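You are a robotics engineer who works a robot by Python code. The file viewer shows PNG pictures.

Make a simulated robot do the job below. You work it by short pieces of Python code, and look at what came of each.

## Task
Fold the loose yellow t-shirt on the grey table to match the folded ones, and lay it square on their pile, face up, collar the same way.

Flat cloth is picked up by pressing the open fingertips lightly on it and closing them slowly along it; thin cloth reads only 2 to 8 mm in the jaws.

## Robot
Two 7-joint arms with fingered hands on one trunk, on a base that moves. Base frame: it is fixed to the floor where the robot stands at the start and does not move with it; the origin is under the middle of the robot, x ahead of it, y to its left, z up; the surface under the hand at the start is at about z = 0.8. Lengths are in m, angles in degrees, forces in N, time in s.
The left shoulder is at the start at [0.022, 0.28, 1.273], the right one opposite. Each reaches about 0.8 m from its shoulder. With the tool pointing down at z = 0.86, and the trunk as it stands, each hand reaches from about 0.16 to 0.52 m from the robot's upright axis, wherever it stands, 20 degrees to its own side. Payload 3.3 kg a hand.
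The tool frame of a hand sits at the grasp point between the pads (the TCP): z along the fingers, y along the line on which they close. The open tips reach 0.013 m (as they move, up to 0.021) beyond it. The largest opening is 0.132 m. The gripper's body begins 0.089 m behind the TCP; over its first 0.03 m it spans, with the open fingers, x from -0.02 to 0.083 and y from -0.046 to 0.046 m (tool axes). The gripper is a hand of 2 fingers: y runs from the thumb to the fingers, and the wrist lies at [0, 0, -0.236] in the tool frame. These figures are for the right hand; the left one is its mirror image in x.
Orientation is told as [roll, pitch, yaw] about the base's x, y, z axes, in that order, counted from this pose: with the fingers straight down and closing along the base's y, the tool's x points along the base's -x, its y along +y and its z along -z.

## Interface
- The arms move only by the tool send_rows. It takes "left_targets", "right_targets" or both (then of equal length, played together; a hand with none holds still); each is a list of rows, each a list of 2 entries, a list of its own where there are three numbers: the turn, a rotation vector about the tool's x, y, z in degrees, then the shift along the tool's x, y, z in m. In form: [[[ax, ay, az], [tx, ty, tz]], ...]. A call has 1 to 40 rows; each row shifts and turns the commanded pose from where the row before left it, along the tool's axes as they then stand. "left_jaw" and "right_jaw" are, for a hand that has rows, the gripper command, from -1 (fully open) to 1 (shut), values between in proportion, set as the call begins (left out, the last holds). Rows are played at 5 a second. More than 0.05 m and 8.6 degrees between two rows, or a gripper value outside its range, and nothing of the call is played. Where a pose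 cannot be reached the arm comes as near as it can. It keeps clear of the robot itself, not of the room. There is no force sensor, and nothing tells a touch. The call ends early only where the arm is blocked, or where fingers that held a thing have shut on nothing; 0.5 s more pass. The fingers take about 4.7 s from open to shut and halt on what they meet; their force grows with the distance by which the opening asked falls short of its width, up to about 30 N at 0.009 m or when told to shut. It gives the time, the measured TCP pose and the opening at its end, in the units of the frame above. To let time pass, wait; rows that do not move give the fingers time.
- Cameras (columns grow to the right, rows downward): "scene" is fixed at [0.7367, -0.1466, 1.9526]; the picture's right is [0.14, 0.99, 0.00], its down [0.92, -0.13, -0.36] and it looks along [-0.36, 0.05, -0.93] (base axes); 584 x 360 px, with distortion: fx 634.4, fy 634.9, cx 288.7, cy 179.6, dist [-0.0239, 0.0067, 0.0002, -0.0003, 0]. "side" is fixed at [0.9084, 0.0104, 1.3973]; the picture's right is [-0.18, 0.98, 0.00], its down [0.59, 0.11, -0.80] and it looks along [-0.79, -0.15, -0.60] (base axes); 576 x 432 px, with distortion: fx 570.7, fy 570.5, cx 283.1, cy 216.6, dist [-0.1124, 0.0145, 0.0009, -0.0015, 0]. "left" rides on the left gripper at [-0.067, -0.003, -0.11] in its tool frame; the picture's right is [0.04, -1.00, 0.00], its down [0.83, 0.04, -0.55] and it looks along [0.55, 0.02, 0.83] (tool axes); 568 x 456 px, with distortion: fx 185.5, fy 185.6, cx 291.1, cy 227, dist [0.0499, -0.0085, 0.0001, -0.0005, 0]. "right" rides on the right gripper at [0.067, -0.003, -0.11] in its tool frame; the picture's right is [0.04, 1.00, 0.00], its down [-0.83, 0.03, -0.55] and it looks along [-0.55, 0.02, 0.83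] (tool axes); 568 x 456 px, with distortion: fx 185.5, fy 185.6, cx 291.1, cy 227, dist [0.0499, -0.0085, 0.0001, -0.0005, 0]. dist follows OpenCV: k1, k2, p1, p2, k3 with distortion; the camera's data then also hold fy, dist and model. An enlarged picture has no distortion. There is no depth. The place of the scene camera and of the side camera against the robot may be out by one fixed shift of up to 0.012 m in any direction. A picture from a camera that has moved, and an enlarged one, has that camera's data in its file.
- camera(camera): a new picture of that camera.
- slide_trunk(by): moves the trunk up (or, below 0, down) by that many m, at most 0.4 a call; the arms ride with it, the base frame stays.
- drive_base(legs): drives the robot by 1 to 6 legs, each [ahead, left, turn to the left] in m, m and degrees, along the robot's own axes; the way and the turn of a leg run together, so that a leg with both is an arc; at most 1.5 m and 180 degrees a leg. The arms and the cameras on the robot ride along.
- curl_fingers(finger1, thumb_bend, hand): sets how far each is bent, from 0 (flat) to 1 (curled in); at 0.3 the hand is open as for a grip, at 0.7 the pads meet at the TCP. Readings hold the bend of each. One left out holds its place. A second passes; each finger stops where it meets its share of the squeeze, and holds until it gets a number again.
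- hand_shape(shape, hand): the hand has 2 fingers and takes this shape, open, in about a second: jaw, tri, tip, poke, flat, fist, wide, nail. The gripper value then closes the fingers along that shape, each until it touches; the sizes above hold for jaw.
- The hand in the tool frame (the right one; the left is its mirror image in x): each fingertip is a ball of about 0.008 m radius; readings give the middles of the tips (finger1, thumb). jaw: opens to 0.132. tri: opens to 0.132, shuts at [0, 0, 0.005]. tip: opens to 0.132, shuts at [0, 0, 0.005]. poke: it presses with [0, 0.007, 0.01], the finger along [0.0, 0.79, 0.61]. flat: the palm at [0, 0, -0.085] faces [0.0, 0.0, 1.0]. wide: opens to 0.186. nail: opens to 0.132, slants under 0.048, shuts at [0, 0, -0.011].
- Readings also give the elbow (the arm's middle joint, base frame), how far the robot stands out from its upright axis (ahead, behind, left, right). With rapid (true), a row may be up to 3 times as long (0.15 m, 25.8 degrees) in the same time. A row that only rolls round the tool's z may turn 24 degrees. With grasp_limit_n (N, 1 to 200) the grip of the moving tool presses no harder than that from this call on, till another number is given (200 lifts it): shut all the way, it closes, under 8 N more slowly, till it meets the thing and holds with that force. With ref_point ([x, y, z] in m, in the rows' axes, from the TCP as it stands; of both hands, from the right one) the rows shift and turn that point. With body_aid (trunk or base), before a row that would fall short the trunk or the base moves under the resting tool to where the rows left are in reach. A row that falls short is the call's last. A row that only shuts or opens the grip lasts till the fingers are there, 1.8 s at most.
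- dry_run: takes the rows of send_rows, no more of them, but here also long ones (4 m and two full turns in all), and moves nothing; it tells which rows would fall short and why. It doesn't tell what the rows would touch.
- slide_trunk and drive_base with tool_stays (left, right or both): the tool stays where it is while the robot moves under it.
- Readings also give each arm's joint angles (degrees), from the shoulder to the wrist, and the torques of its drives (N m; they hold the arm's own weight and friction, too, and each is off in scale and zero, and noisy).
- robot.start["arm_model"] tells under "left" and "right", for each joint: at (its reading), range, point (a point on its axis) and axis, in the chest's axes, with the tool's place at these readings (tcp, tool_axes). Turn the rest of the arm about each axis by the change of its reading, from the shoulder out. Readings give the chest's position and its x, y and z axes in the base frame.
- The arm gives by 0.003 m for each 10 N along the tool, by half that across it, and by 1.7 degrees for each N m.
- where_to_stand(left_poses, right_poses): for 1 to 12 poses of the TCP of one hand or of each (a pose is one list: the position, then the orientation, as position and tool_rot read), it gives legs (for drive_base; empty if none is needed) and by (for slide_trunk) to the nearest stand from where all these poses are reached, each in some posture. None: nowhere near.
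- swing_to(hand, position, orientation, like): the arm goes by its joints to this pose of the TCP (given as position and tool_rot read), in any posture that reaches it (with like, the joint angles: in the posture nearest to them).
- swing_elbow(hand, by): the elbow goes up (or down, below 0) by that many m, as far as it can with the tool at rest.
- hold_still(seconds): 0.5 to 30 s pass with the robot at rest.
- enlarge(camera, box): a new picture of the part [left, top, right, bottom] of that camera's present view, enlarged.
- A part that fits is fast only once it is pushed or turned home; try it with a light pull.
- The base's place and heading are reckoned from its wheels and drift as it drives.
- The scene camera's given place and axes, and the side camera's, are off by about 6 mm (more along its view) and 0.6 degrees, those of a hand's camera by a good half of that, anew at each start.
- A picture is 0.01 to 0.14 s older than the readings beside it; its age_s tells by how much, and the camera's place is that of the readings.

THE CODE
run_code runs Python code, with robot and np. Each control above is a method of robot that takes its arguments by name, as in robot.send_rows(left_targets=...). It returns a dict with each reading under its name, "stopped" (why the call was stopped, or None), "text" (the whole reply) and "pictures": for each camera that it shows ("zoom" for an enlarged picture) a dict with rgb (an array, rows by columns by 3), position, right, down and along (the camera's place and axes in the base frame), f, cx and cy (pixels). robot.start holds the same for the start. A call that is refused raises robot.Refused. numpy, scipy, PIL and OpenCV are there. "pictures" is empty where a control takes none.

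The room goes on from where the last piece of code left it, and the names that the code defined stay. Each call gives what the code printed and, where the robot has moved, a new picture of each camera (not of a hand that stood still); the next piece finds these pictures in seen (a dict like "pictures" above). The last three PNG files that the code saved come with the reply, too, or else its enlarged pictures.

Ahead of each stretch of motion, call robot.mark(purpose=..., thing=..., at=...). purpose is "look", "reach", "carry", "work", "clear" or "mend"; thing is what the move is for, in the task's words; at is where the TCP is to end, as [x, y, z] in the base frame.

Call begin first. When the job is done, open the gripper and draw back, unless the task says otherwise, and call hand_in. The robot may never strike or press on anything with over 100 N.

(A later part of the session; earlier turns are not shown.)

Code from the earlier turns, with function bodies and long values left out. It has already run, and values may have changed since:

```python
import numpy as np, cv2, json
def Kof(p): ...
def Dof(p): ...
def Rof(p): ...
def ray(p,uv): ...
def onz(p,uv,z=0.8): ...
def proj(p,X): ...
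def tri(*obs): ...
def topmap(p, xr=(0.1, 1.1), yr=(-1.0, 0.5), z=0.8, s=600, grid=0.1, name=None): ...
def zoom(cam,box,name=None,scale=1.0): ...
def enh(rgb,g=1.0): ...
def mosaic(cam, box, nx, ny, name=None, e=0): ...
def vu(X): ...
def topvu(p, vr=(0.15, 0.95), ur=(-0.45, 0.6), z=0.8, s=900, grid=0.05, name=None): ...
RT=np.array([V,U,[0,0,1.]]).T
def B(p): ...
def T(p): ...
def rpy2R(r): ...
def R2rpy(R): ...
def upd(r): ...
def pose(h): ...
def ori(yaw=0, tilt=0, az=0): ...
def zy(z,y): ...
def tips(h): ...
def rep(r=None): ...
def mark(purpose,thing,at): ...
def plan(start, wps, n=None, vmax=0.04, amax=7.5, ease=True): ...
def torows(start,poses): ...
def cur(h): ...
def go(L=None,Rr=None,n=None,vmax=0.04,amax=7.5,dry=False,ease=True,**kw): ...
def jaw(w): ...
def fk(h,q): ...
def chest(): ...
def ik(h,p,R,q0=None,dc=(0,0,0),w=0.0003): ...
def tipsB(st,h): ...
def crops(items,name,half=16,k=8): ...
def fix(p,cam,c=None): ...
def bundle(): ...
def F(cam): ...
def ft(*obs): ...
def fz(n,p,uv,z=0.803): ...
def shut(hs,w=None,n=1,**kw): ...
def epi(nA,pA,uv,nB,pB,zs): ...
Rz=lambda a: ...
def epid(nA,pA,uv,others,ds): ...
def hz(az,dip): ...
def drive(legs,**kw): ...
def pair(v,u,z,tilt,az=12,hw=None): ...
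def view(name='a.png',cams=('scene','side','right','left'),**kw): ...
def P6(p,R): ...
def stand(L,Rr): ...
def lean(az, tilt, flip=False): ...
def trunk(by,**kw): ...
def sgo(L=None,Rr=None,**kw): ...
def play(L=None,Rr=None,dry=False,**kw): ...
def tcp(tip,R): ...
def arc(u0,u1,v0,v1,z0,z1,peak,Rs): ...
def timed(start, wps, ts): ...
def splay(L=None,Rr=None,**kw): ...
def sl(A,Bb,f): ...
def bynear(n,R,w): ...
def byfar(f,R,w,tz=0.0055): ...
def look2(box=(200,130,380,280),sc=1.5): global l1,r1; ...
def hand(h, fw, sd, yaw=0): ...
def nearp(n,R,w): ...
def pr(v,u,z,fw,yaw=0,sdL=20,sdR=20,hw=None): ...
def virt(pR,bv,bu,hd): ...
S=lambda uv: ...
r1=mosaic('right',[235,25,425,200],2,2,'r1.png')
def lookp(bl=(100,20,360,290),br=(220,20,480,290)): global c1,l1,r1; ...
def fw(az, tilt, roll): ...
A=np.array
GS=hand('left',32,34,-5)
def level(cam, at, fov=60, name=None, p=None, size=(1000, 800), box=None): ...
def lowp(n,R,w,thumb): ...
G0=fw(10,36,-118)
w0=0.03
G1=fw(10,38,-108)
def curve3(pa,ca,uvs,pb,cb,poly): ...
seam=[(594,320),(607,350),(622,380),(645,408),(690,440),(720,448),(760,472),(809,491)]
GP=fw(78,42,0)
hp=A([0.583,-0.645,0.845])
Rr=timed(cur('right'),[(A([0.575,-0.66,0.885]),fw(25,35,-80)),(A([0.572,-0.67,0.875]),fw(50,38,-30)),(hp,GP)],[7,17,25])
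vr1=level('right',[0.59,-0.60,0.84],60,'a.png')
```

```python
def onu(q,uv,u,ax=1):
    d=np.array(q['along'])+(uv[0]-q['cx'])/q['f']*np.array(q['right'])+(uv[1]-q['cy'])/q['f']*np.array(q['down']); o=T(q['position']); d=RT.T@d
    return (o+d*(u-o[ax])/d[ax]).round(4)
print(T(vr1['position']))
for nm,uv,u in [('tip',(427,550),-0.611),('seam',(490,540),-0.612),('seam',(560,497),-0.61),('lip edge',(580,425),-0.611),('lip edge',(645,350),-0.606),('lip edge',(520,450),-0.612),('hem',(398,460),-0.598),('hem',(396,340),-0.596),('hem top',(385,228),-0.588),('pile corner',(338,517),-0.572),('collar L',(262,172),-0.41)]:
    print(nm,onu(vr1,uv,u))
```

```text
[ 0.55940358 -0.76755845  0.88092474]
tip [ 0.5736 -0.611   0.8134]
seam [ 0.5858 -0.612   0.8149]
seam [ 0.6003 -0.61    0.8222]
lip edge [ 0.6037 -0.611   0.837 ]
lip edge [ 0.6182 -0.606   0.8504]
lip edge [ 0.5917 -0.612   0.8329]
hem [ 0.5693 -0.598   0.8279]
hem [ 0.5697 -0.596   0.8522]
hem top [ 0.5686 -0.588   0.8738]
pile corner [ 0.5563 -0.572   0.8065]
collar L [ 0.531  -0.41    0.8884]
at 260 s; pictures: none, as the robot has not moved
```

```python
GP=fw(84,41,0)
gp=A([0.5845,-0.6055,0.8275])
mark('reach','yellow t-shirt',gp)
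r=sgo(Rr=[(A([0.584,-0.625,0.831]),GP),(gp,GP)],n=5)
print(tips('right'))
vr0=level('right',[0.59,-0.60,0.835],60,'b.png')
r=shut(['right'],n=1,grasp_limit_n=12)
print(tips('right'))
vr1=level('right',[0.59,-0.60,0.835],60,'a.png')
```

```text
dry 5 every row is in reach
right rows 5 err [ 0.001  -0.001  -0.0011] 0.2 w 0.0331
[array([ 0.56080083, -0.60056911,  0.82217245]), array([ 0.61119725, -0.60612359,  0.82297128])]
right rows 1 err [ 0.0011 -0.0012 -0.0009] 0.2 w 0.0
[array([ 0.58143688, -0.602167  ,  0.82101917]), array([ 0.59037422, -0.60423145,  0.82320823])]
at 263 s; pictures: scene, right, side, b.png, a.png
```

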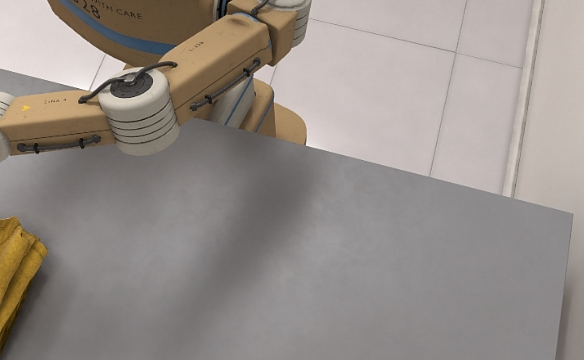

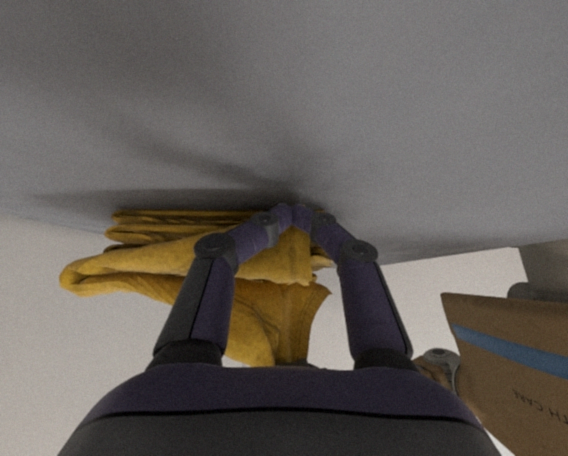

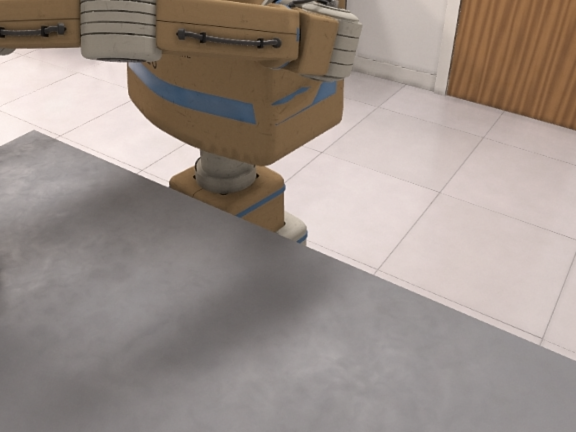

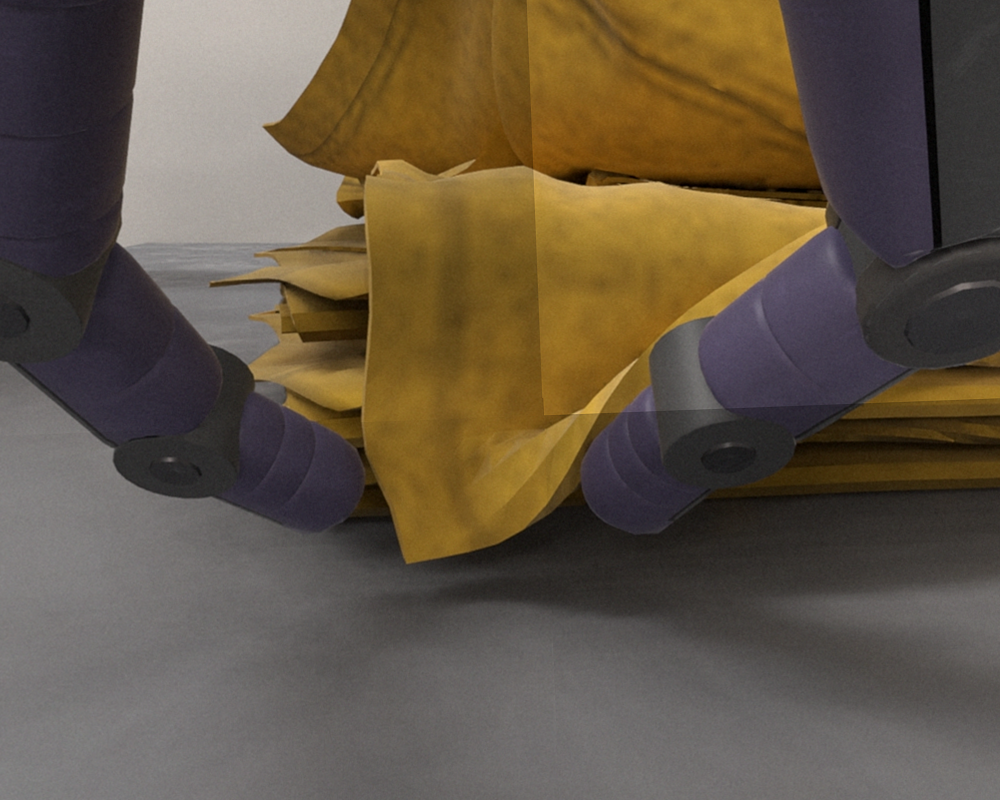

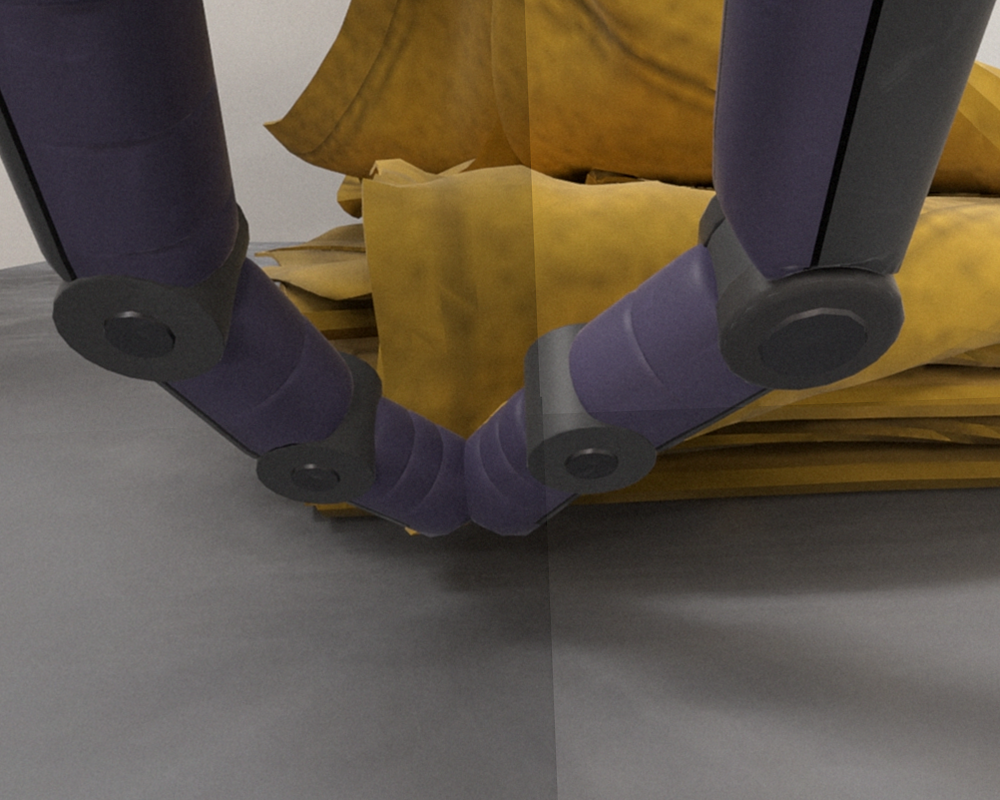

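```python
GH=fw(42,45,25); w0=0.044
print(GH.round(2))
e0=nearp([0.548,-0.594,0.818],GH,w0); print(e0,'far',A([0.548,-0.594,0.818])-GH[:,1]*(w0+0.016),'cam',e0+GH@A([0.067,0,-0.11]))
Rr=timed(cur('right'),[(A([0.58,-0.622,0.831]),sl(GP,GH,0.25)),(e0+A([0,-0.006,0]),sl(GP,GH,0.85)),(e0,GH)],[3,8,10])
mark('mend','yellow t-shirt',e0+A([0.03,0,0]))
r=splay(None,Rr,right_jaw=jaw(w0))
print(tips('right'))
vr1=level('right',[0.58,-0.595,0.835],60,'a.png')
```

```text
[[-0.19 -0.83  0.53]
 [-0.74  0.47  0.47]
 [-0.64 -0.3  -0.71]]
[ 0.57022809 -0.61057246  0.83050062] far [ 0.59771101 -0.62241345  0.83593017] cam [ 0.49946302 -0.71239178  0.86534499]
dry 10 every row is in reach
right rows 10 err [ 0.0009 -0.0013 -0.0011] 0.6 w 0.0439
[array([ 0.54797587, -0.59513395,  0.81715152]), array([ 0.59976319, -0.62418704,  0.83465725])]
at 266 s; pictures: scene, right, side, a.png
```

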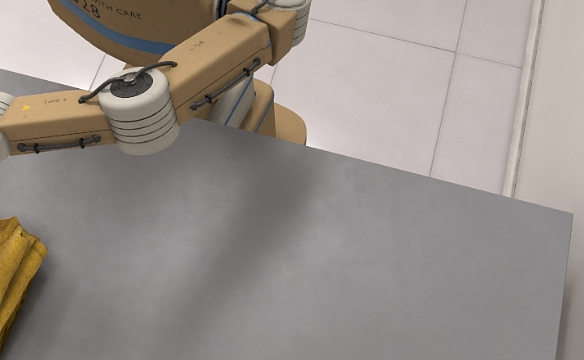

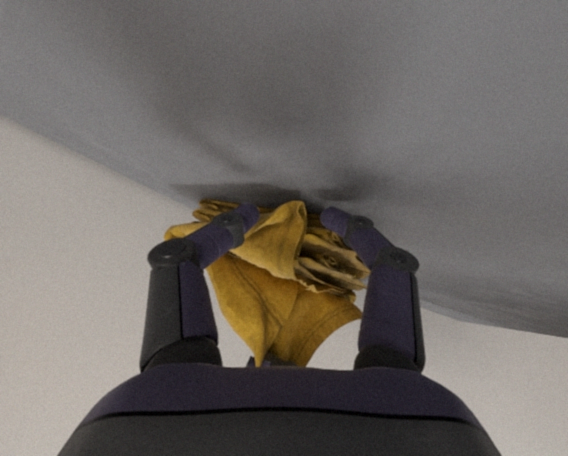

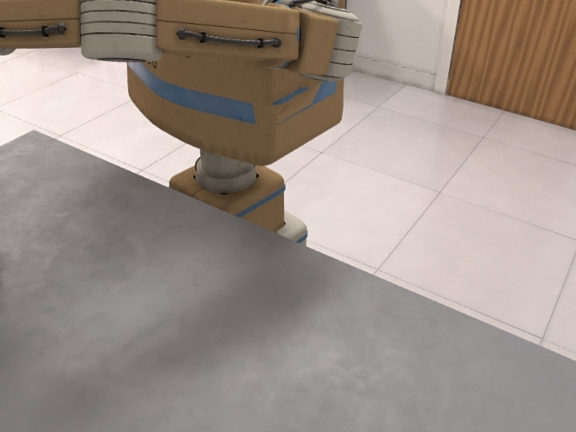

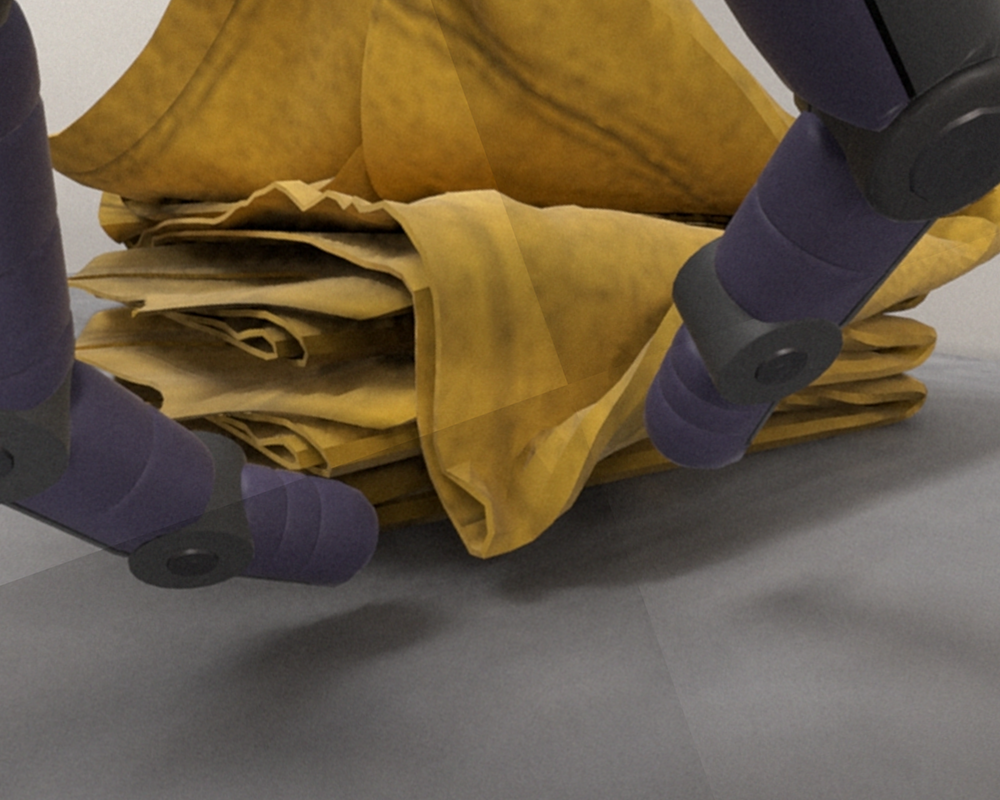

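```python
for nm,uv,v in [('low layer',(414,300),0.569),('low layer',(415,400),0.569),('low layer',(425,457),0.569),('low layer',(448,510),0.569),('tip',(480,557),0.571),('upper',(432,290),0.569),('upper',(445,472),0.568),('upper',(488,505),0.568),('2nd hem',(330,475),0.552),('2nd sh',(415,420),0.566),('top hem',(303,363),0.548)]:
    print(nm,onu(vr1,uv,v,0))
print(ft(('v',vr1,(330,475)),('v',vr0,(355,412))))
print(ft(('v',vr1,(414,290)),('v',vr0,(368,250))))
```

```text
low layer [ 0.569  -0.5854  0.8518]
low layer [ 0.569  -0.585   0.8345]
low layer [ 0.569  -0.5883  0.8251]
low layer [ 0.569  -0.5961  0.8178]
tip [ 0.571  -0.6029  0.8114]
upper [ 0.569  -0.5917  0.8538]
upper [ 0.568  -0.597   0.8247]
upper [ 0.568  -0.6101  0.8228]
2nd hem [ 0.552  -0.5875  0.8245]
2nd sh [ 0.566  -0.5907  0.8324]
top hem [ 0.548  -0.5884  0.8433]
(array([ 0.5649, -0.5553,  0.8185]), [0.004, 0.004])
(array([ 0.57  , -0.5835,  0.8551]), [0.0019, 0.0019])
at 266 s; pictures: none, as the robot has not moved
```

```python
e1=nearp([0.553,-0.585,0.8128],GH,w0); e2=nearp([0.583,-0.585,0.8128],GH,w0); e3=nearp([0.586,-0.593,0.821],GH,w0)
Rr=timed(cur('right'),[(e1,GH),(e2,GH),(e3,GH)],[2,6,8])
mark('reach','yellow t-shirt',e3)
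r=splay(None,Rr)
print(tips('right'))
vr1=level('right',[0.59,-0.595,0.83],60,'a.png')
```

```text
dry 8 every row is in reach
right rows 8 err [ 0.0007 -0.0007 -0.0002] 0.6 w 0.0439
[array([ 0.58574185, -0.59357063,  0.82105152]), array([ 0.63757981, -0.62253329,  0.83855725])]
at 268 s; pictures: scene, right, side, a.png
```

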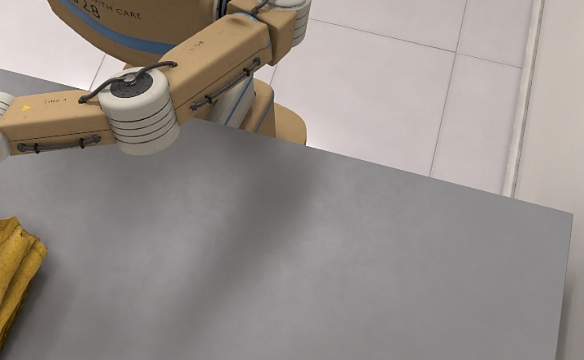

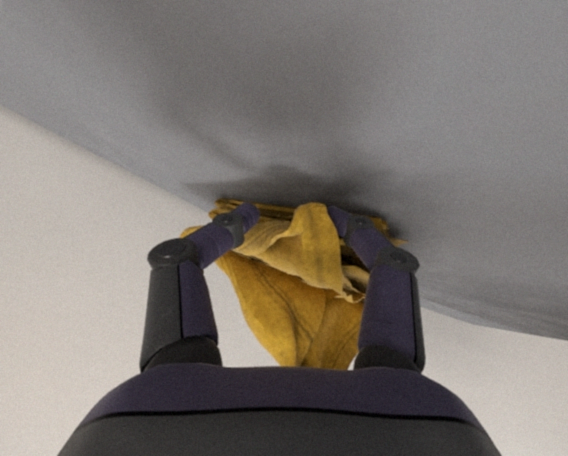

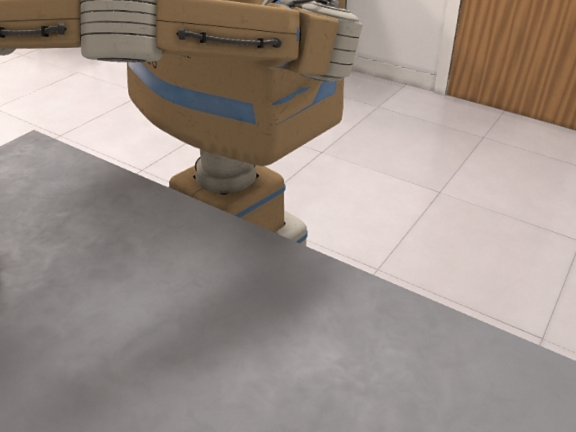

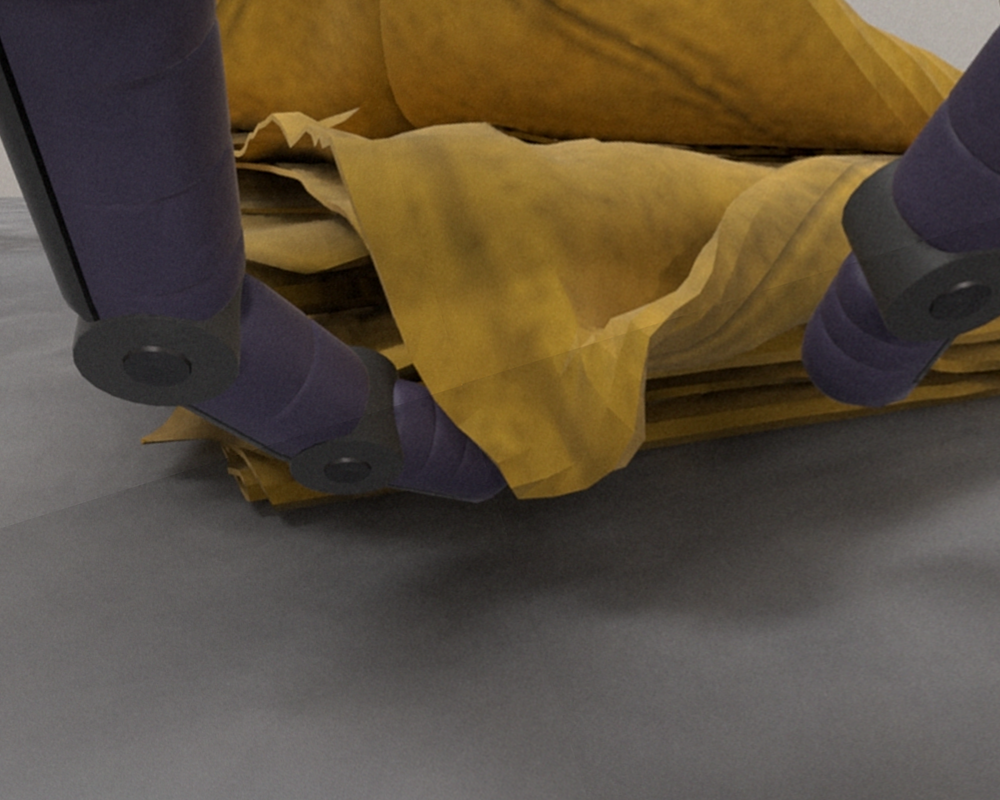

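```python
e4=nearp([0.588,-0.5955,0.8225],GH,0.002)
Rr=[(e3+(e4-e3)*f,GH) for f in (0.06,0.17,0.31,0.45,0.6,0.75,0.9,1,1)]
r=splay(None,Rr,right_jaw=1.0,grasp_limit_n=12)
print(tips('right'))
vr1=level('right',[0.59,-0.595,0.83],60,'a.png')
```

```text
dry 9 every row is in reach
right rows 9 err [-0.0001 -0.001  -0.0006] 0.6 w 0.0
[array([ 0.58909061, -0.5959441 ,  0.82019455]), array([ 0.60201254, -0.60373902,  0.82590707])]
at 271 s; pictures: scene, right, side, a.png
```

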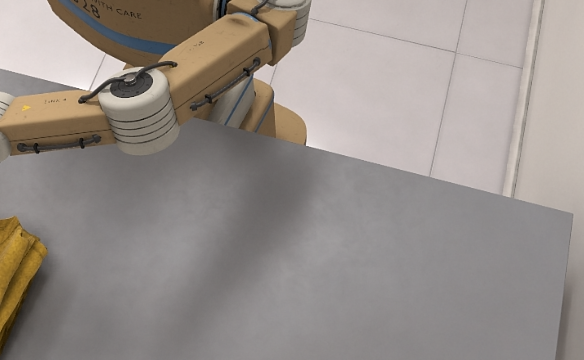

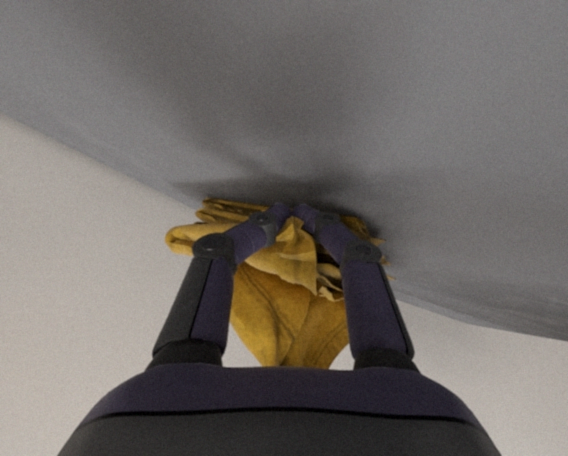

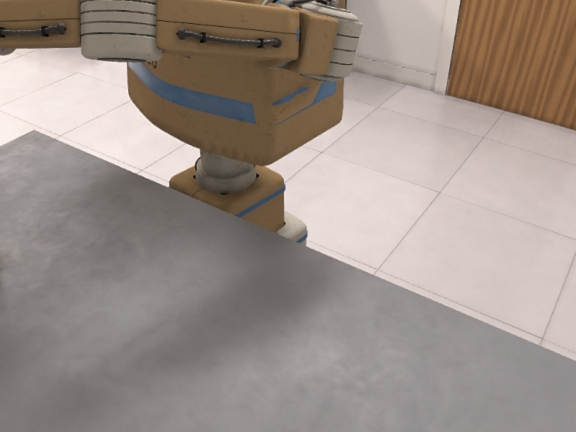

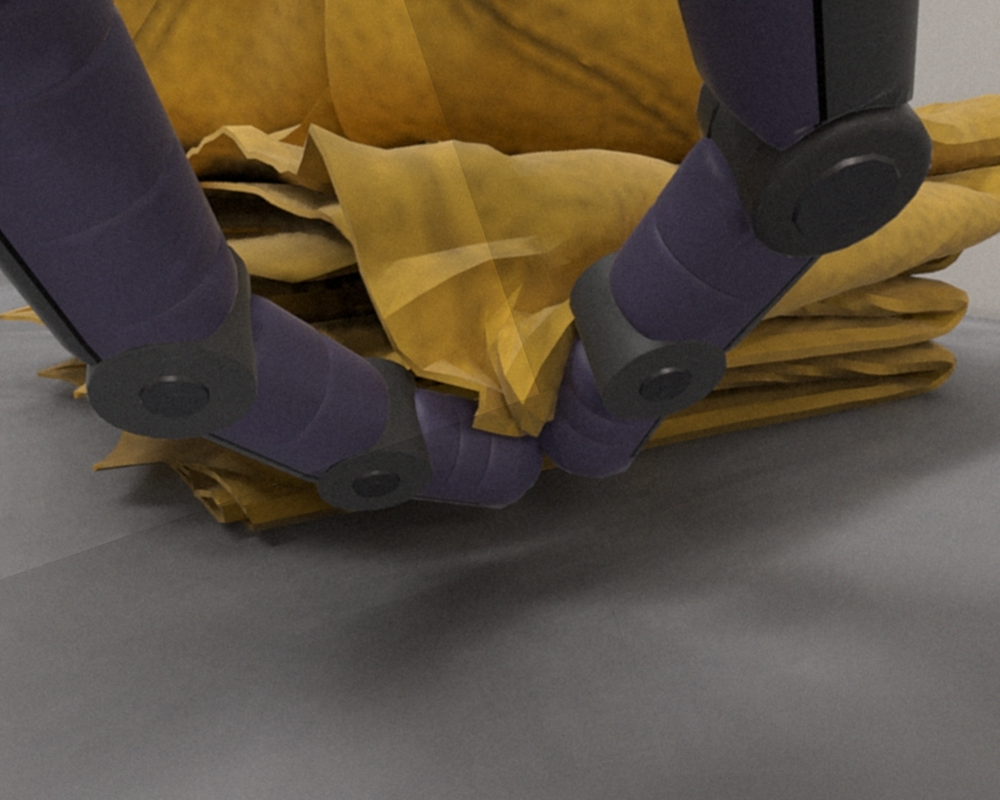

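```python
GH2=fw(35,50,30)
Rr=timed(cur('right'),[(A([0.59,-0.618,0.845]),GH),(A([0.584,-0.617,0.875]),sl(GH,GH2,0.5)),(A([0.58,-0.595,0.90]),GH2)],[3,5,8])
mark('work','yellow t-shirt',[0.575,-0.525,0.885])
r=splay(None,Rr)
print(tips('right'))
vr1=level('right',[0.60,-0.58,0.875],75,'a.png')
```

```text
dry 8 every row is in reach
right rows 8 err [-0.0001 -0.0008 -0.0002] 0.4 w 0.0
[array([ 0.57787429, -0.58802036,  0.89216435]), array([ 0.58922599, -0.59699623,  0.89859105])]
at 273 s; pictures: scene, right, side, a.png
```

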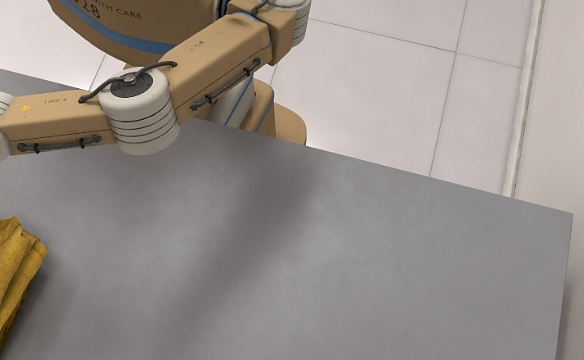

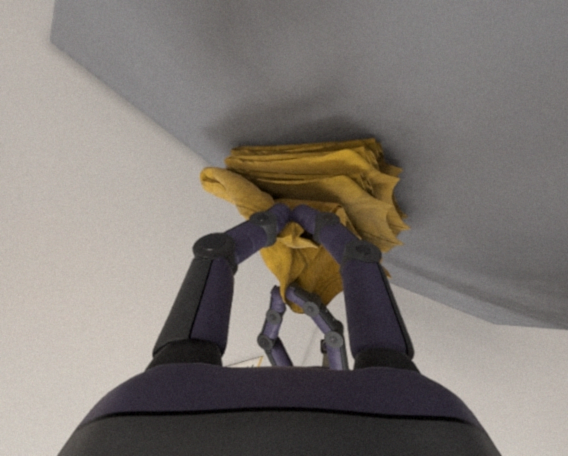

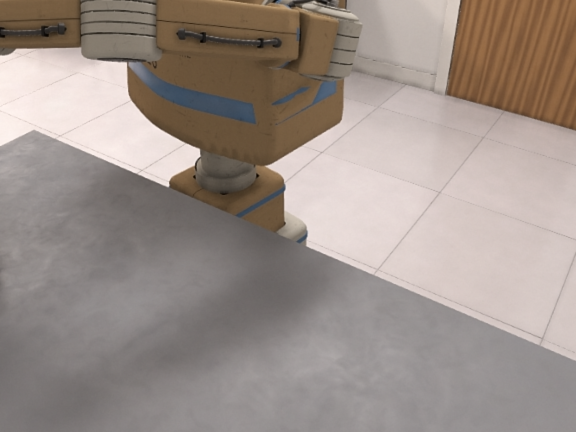

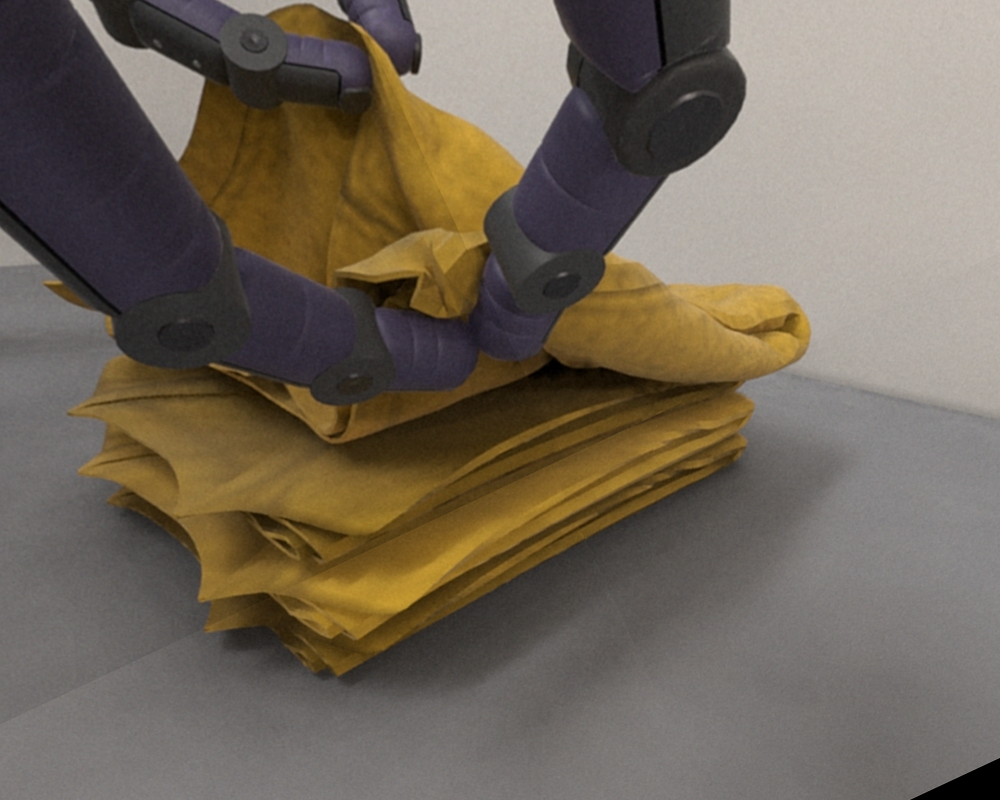

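```python
GH3=fw(25,54,25)
Rr=timed(cur('right'),[(A([0.574,-0.562,0.903]),sl(GH2,GH3,0.5)),(A([0.570,-0.53,0.888]),GH3)],[3,7])
r=splay(None,Rr)
print(tips('right'))
vr1=level('right',[0.60,-0.55,0.87],75,'a.png')
```

```text
dry 7 every row is in reach
right rows 7 err [-0.0004 -0.0006 -0.0005] 0.3 w 0.0
[array([ 0.5688703 , -0.5220543 ,  0.88064153]), array([ 0.57850252, -0.5337584 ,  0.88636553])]
at 275 s; pictures: scene, right, side, a.png
```

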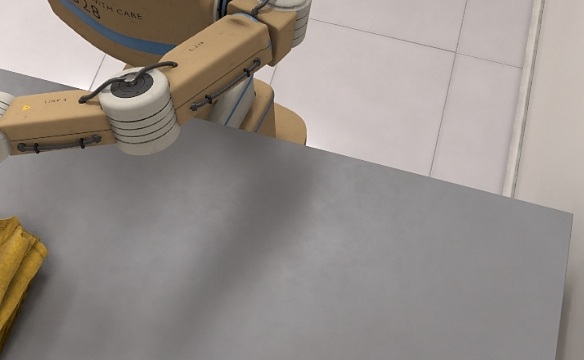

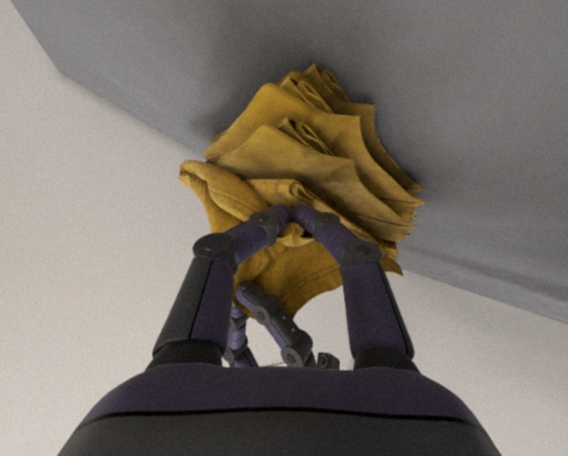

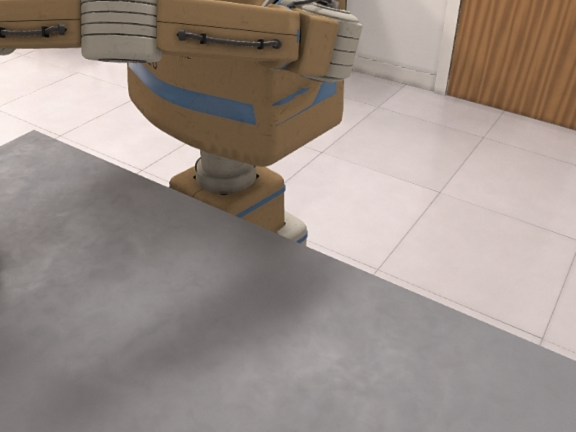

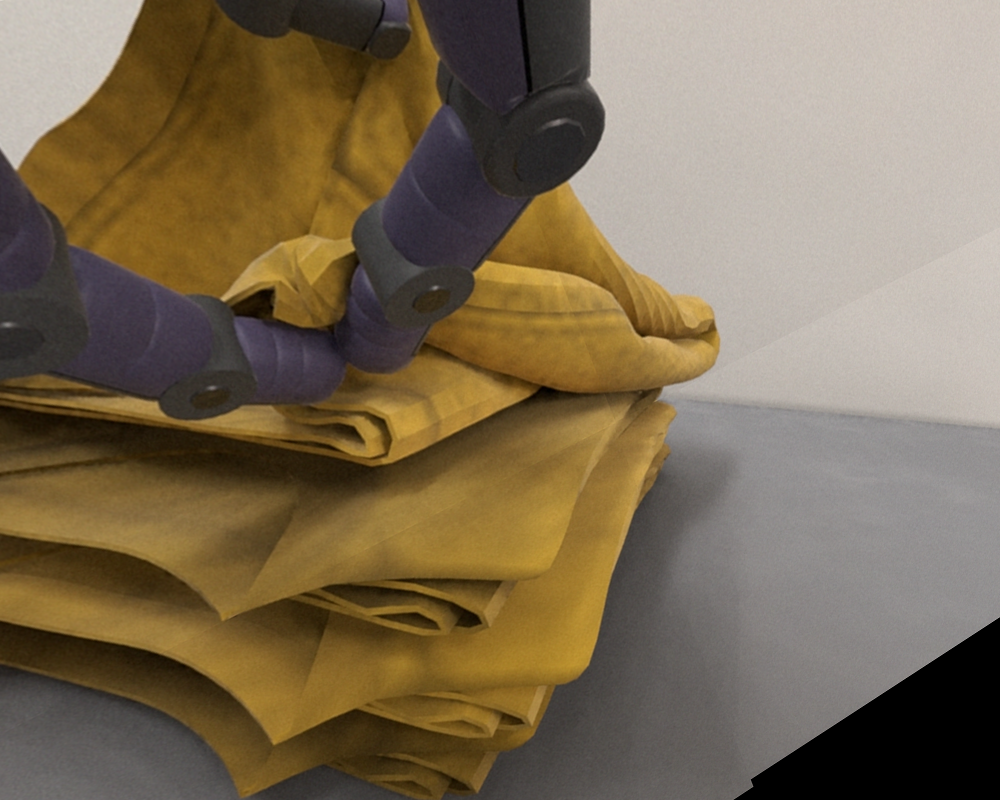

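```python
print(T(vr1['position']))
print(onu(vr1,(385,460),0.567,0),onu(vr1,(272,408),0.569,0),onu(vr1,(548,572),0.552,0),onu(vr1,(222,618),0.533,0))
for z in (0.858,0.865): print(onu(vr1,(385,460),z,2),onu(vr1,(470,425),z,2),onu(vr1,(540,390),z,2),onu(vr1,(600,392),z,2),onu(vr1,(718,345),z+0.01,2))
```

```text
[ 0.46845477 -0.61099682  0.90395426]
[ 0.567  -0.541   0.8643] [ 0.569  -0.5115  0.8711] [ 0.552  -0.5801  0.8568] [ 0.533  -0.5332  0.8476]
[ 0.5827 -0.5299  0.858 ] [ 0.6167 -0.5335  0.858 ] [ 0.6652 -0.5343  0.858 ] [ 0.6706 -0.5532  0.858 ] [ 0.7253 -0.5828  0.868 ]
[ 0.5653 -0.5422  0.865 ] [ 0.5941 -0.5453  0.865 ] [ 0.6353 -0.546   0.865 ] [ 0.6398 -0.562   0.865 ] [ 0.6753 -0.5883  0.875 ]
at 275 s; pictures: none, as the robot has not moved
```

```python
Rr=timed(cur('right'),[(A([0.568,-0.527,0.884]),GH3),(A([0.555,-0.530,0.887]),GH3),(A([0.525,-0.545,0.90]),GH3),(A([0.505,-0.565,0.915]),fw(22,50,15))],[3,5,8,11])
mark('clear','yellow t-shirt',Rr[-1][0])
r=splay(None,Rr,right_jaw=jaw(0.018))
print(tips('right'))
vr1=level('right',[0.60,-0.52,0.875],70,'a.png')
```

```text
dry 11 every row is in reach
right rows 11 err [-0.0004 -0.0019 -0.0009] 0.3 w 0.0175
[array([ 0.49943984, -0.55075916,  0.90774066]), array([ 0.51652047, -0.58000961,  0.91434091])]
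at 278 s; pictures: scene, right, side, a.png
```

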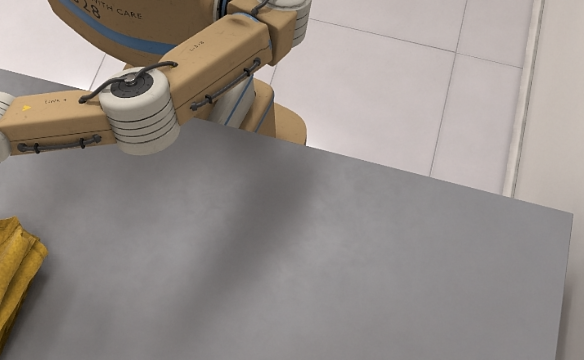

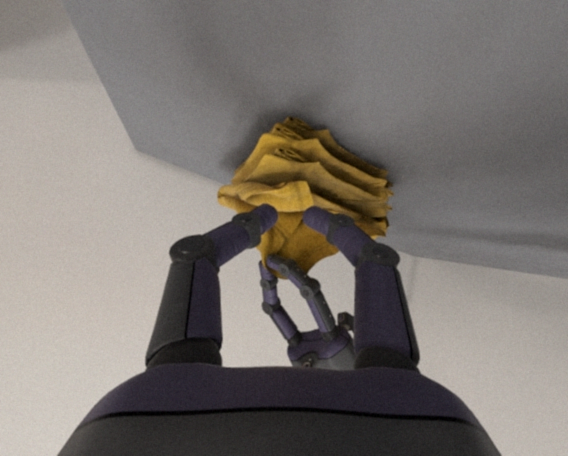

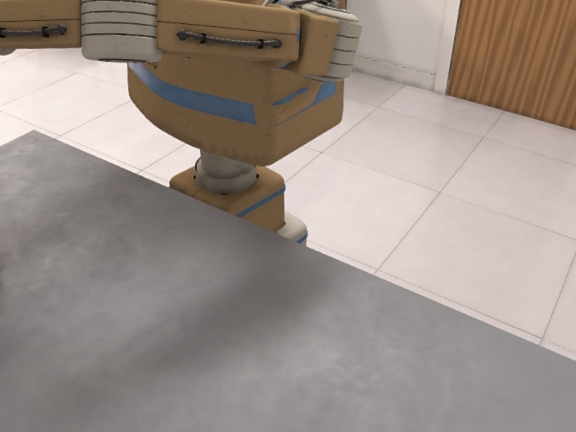

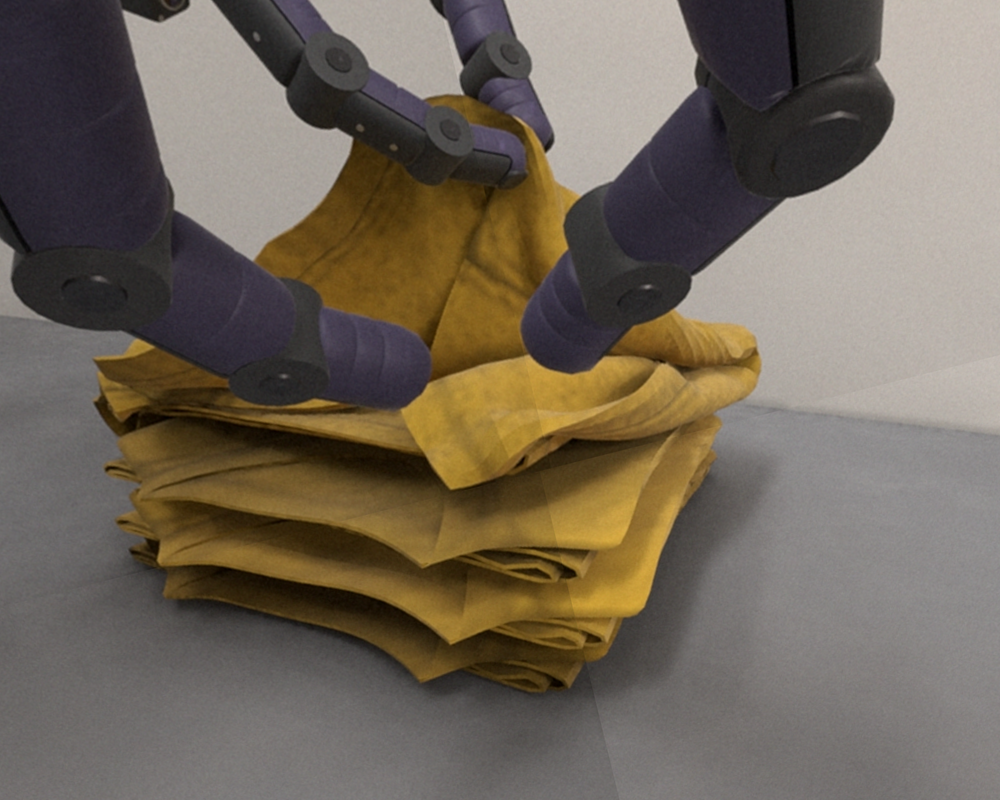

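```python
q1=A([0.575,-0.538,0.93]); q2=A([0.556,-0.553,0.892])
mark('work','yellow t-shirt',q2)
r=splay(timed(cur('left'),[(q1,GS),(q2,GS)],[4,8]),None)
vr0=level('right',[0.60,-0.52,0.875],70,'b.png')
mark('clear','yellow t-shirt',[0.51,-0.50,0.92])
r=splay(timed(cur('left'),[(q2+A([0.0,0,0.003]),GS),(q2+A([-0.028,0.004,0.003]),GS),(A([0.505,-0.52,0.915]),GS)],[3,7,10]),timed(cur('right'),[(A([0.50,-0.60,0.925]),fw(22,50,15))]*2,[6,10]),left_jaw=jaw(0.026))
vr1=level('right',[0.60,-0.52,0.875],70,'a.png')
```

```text
dry 8 every row is in reach
left rows 8 err [-0.     -0.0026 -0.0002] 0.2 w 0.0
dry 10 every row is in reach
left rows 10 err [-0.0002 -0.0016 -0.0003] 0.3 w 0.0272
right rows 10 err [-0.0007 -0.0015 -0.001 ] 0.3 w 0.0175
at 282 s; pictures: scene, right, left, side, b.png, a.png
```

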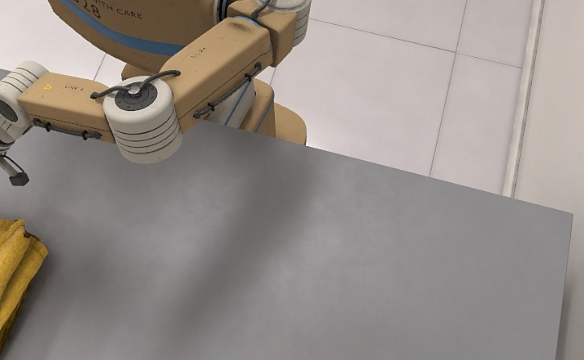

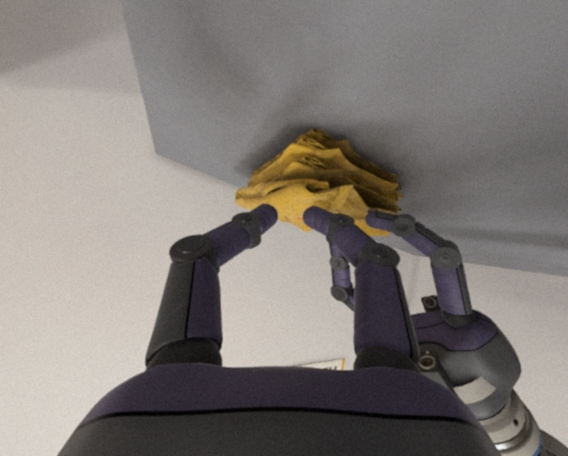

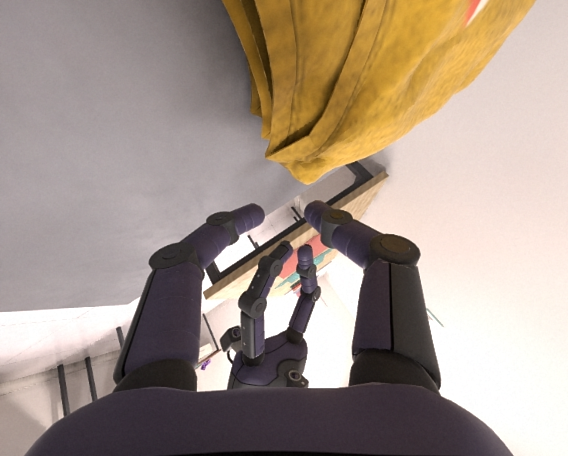

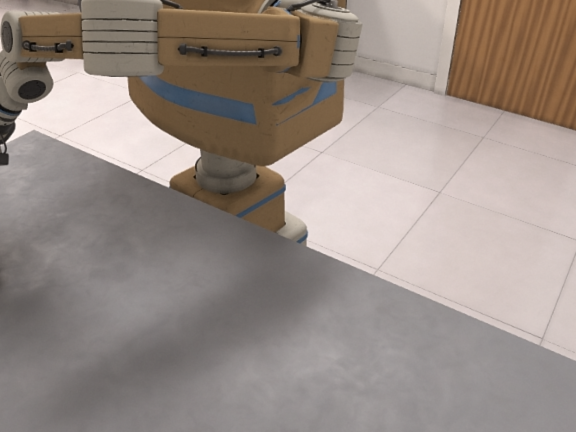

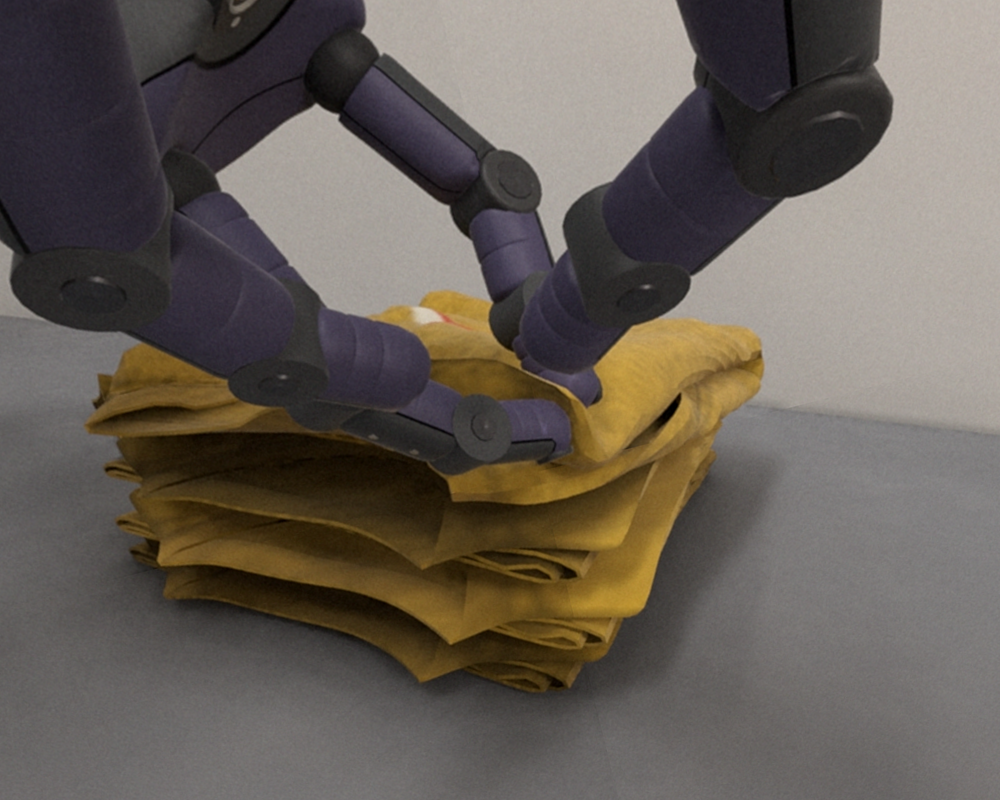

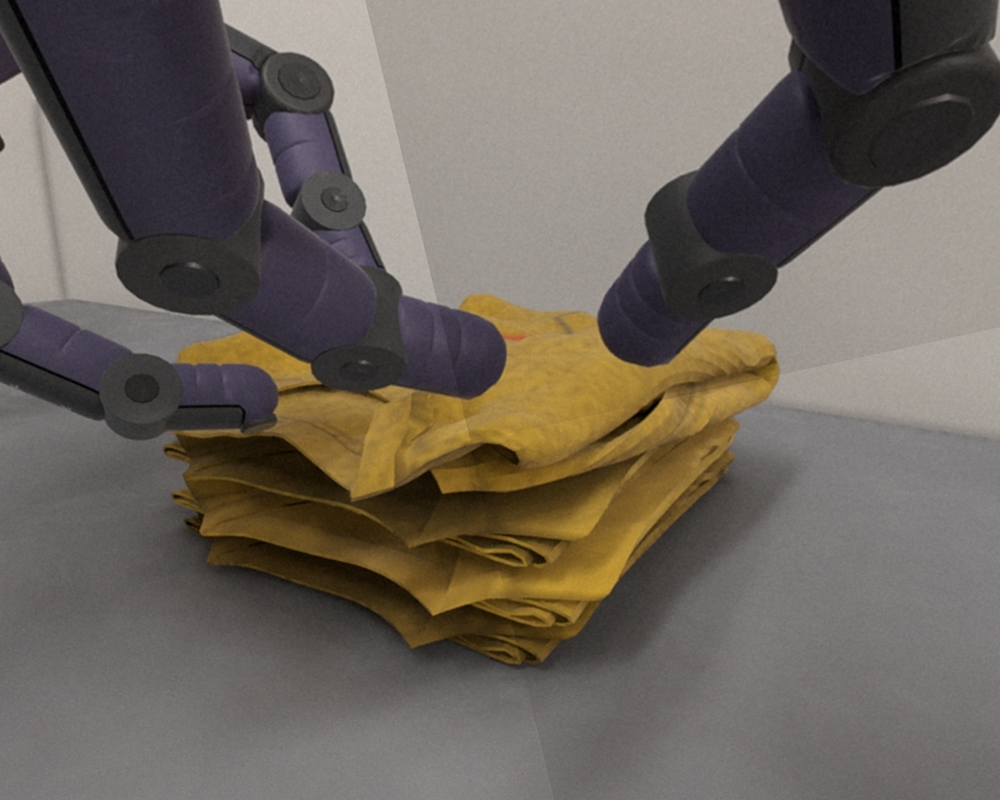

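```python
GT=fw(-12,45,-160+180)   # closing across the hem roll
GU=hand('right',33,22,5)
hl=A([0.525,-0.315,0.905]); hr=A([0.53,-0.425,0.945])
GT=fw(-15,45,155)
aL,aR=cur('left'),cur('right')
L=timed(aL,[(A([0.50,-0.42,0.94]),sl(aL[1],GT,0.45)),(hl,GT)],[7,16])
Rr=timed(aR,[(A([0.50,-0.56,0.96]),sl(aR[1],GU,0.35)),(hr,GU)],[7,16])
print(GT.round(2),hl+GT@A([-0.067,0,-0.11]))
r=play(L,Rr,dry=True)
for nm,LL,RR_ in [('grip',(A([0.58,-0.358,0.85]),GT),(A([0.59,-0.43,0.96]),GU)),('tuck',(A([0.575,-0.405,0.885]),fw(-20,52,130)),(A([0.59,-0.43,0.96]),GU))]:
    r=go(L=[(hl,GT),LL],Rr=[(hr,GU),RR_],dry=True)
```

```text
[[ 0.51 -0.52  0.68]
 [-0.57 -0.8  -0.18]
 [ 0.64 -0.3  -0.71]] [ 0.41572285 -0.25640499  0.93984437]
dry 16 every row is in reach
dry 13 every row is in reach
dry 14 every row is in reach
at 282 s; pictures: scene, side
```

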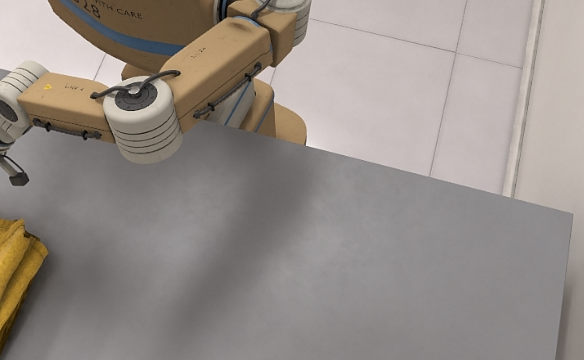

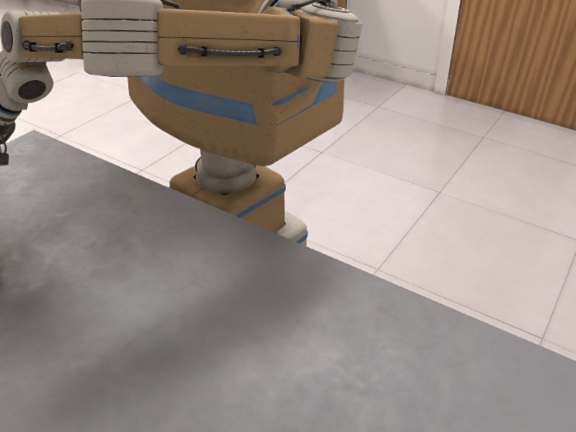

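```python
GT=fw(-15,45,200)
hl=A([0.525,-0.32,0.895])
L=timed(aL,[(A([0.50,-0.42,0.94]),sl(aL[1],GT,0.45)),(hl,GT)],[9,20])
Rr=timed(aR,[(A([0.50,-0.57,0.96]),sl(aR[1],GU,0.35)),(hr,GU)],[9,20])
mark('reach','yellow t-shirt',[0.58,-0.358,0.85])
r=splay(L,Rr,left_jaw=jaw(0.036),right_jaw=jaw(0.034))
print(tips('left'),tips('right'))
vl1=level('left',[0.57,-0.385,0.85],60,'a.png')
vr1=level('right',[0.62,-0.45,0.87],100,'b.png')
c1=mosaic('scene',[3,200,80,357],1,2,'c.png')
```

```text
dry 20 every row is in reach
left rows 20 err [-0.0005 -0.0024  0.0001] 0.2 w 0.0367
right rows 20 err [-0.0002 -0.002   0.0003] 0.3 w 0.0335
[array([ 0.52756783, -0.34863422,  0.89874954]), array([ 0.52829268, -0.2967545 ,  0.88444361])] [array([ 0.51096916, -0.42646004,  0.92841647]), array([ 0.55384932, -0.42396234,  0.95630165])]
at 287 s; pictures: scene, right, left, side, a.png, b.png, c.png
```

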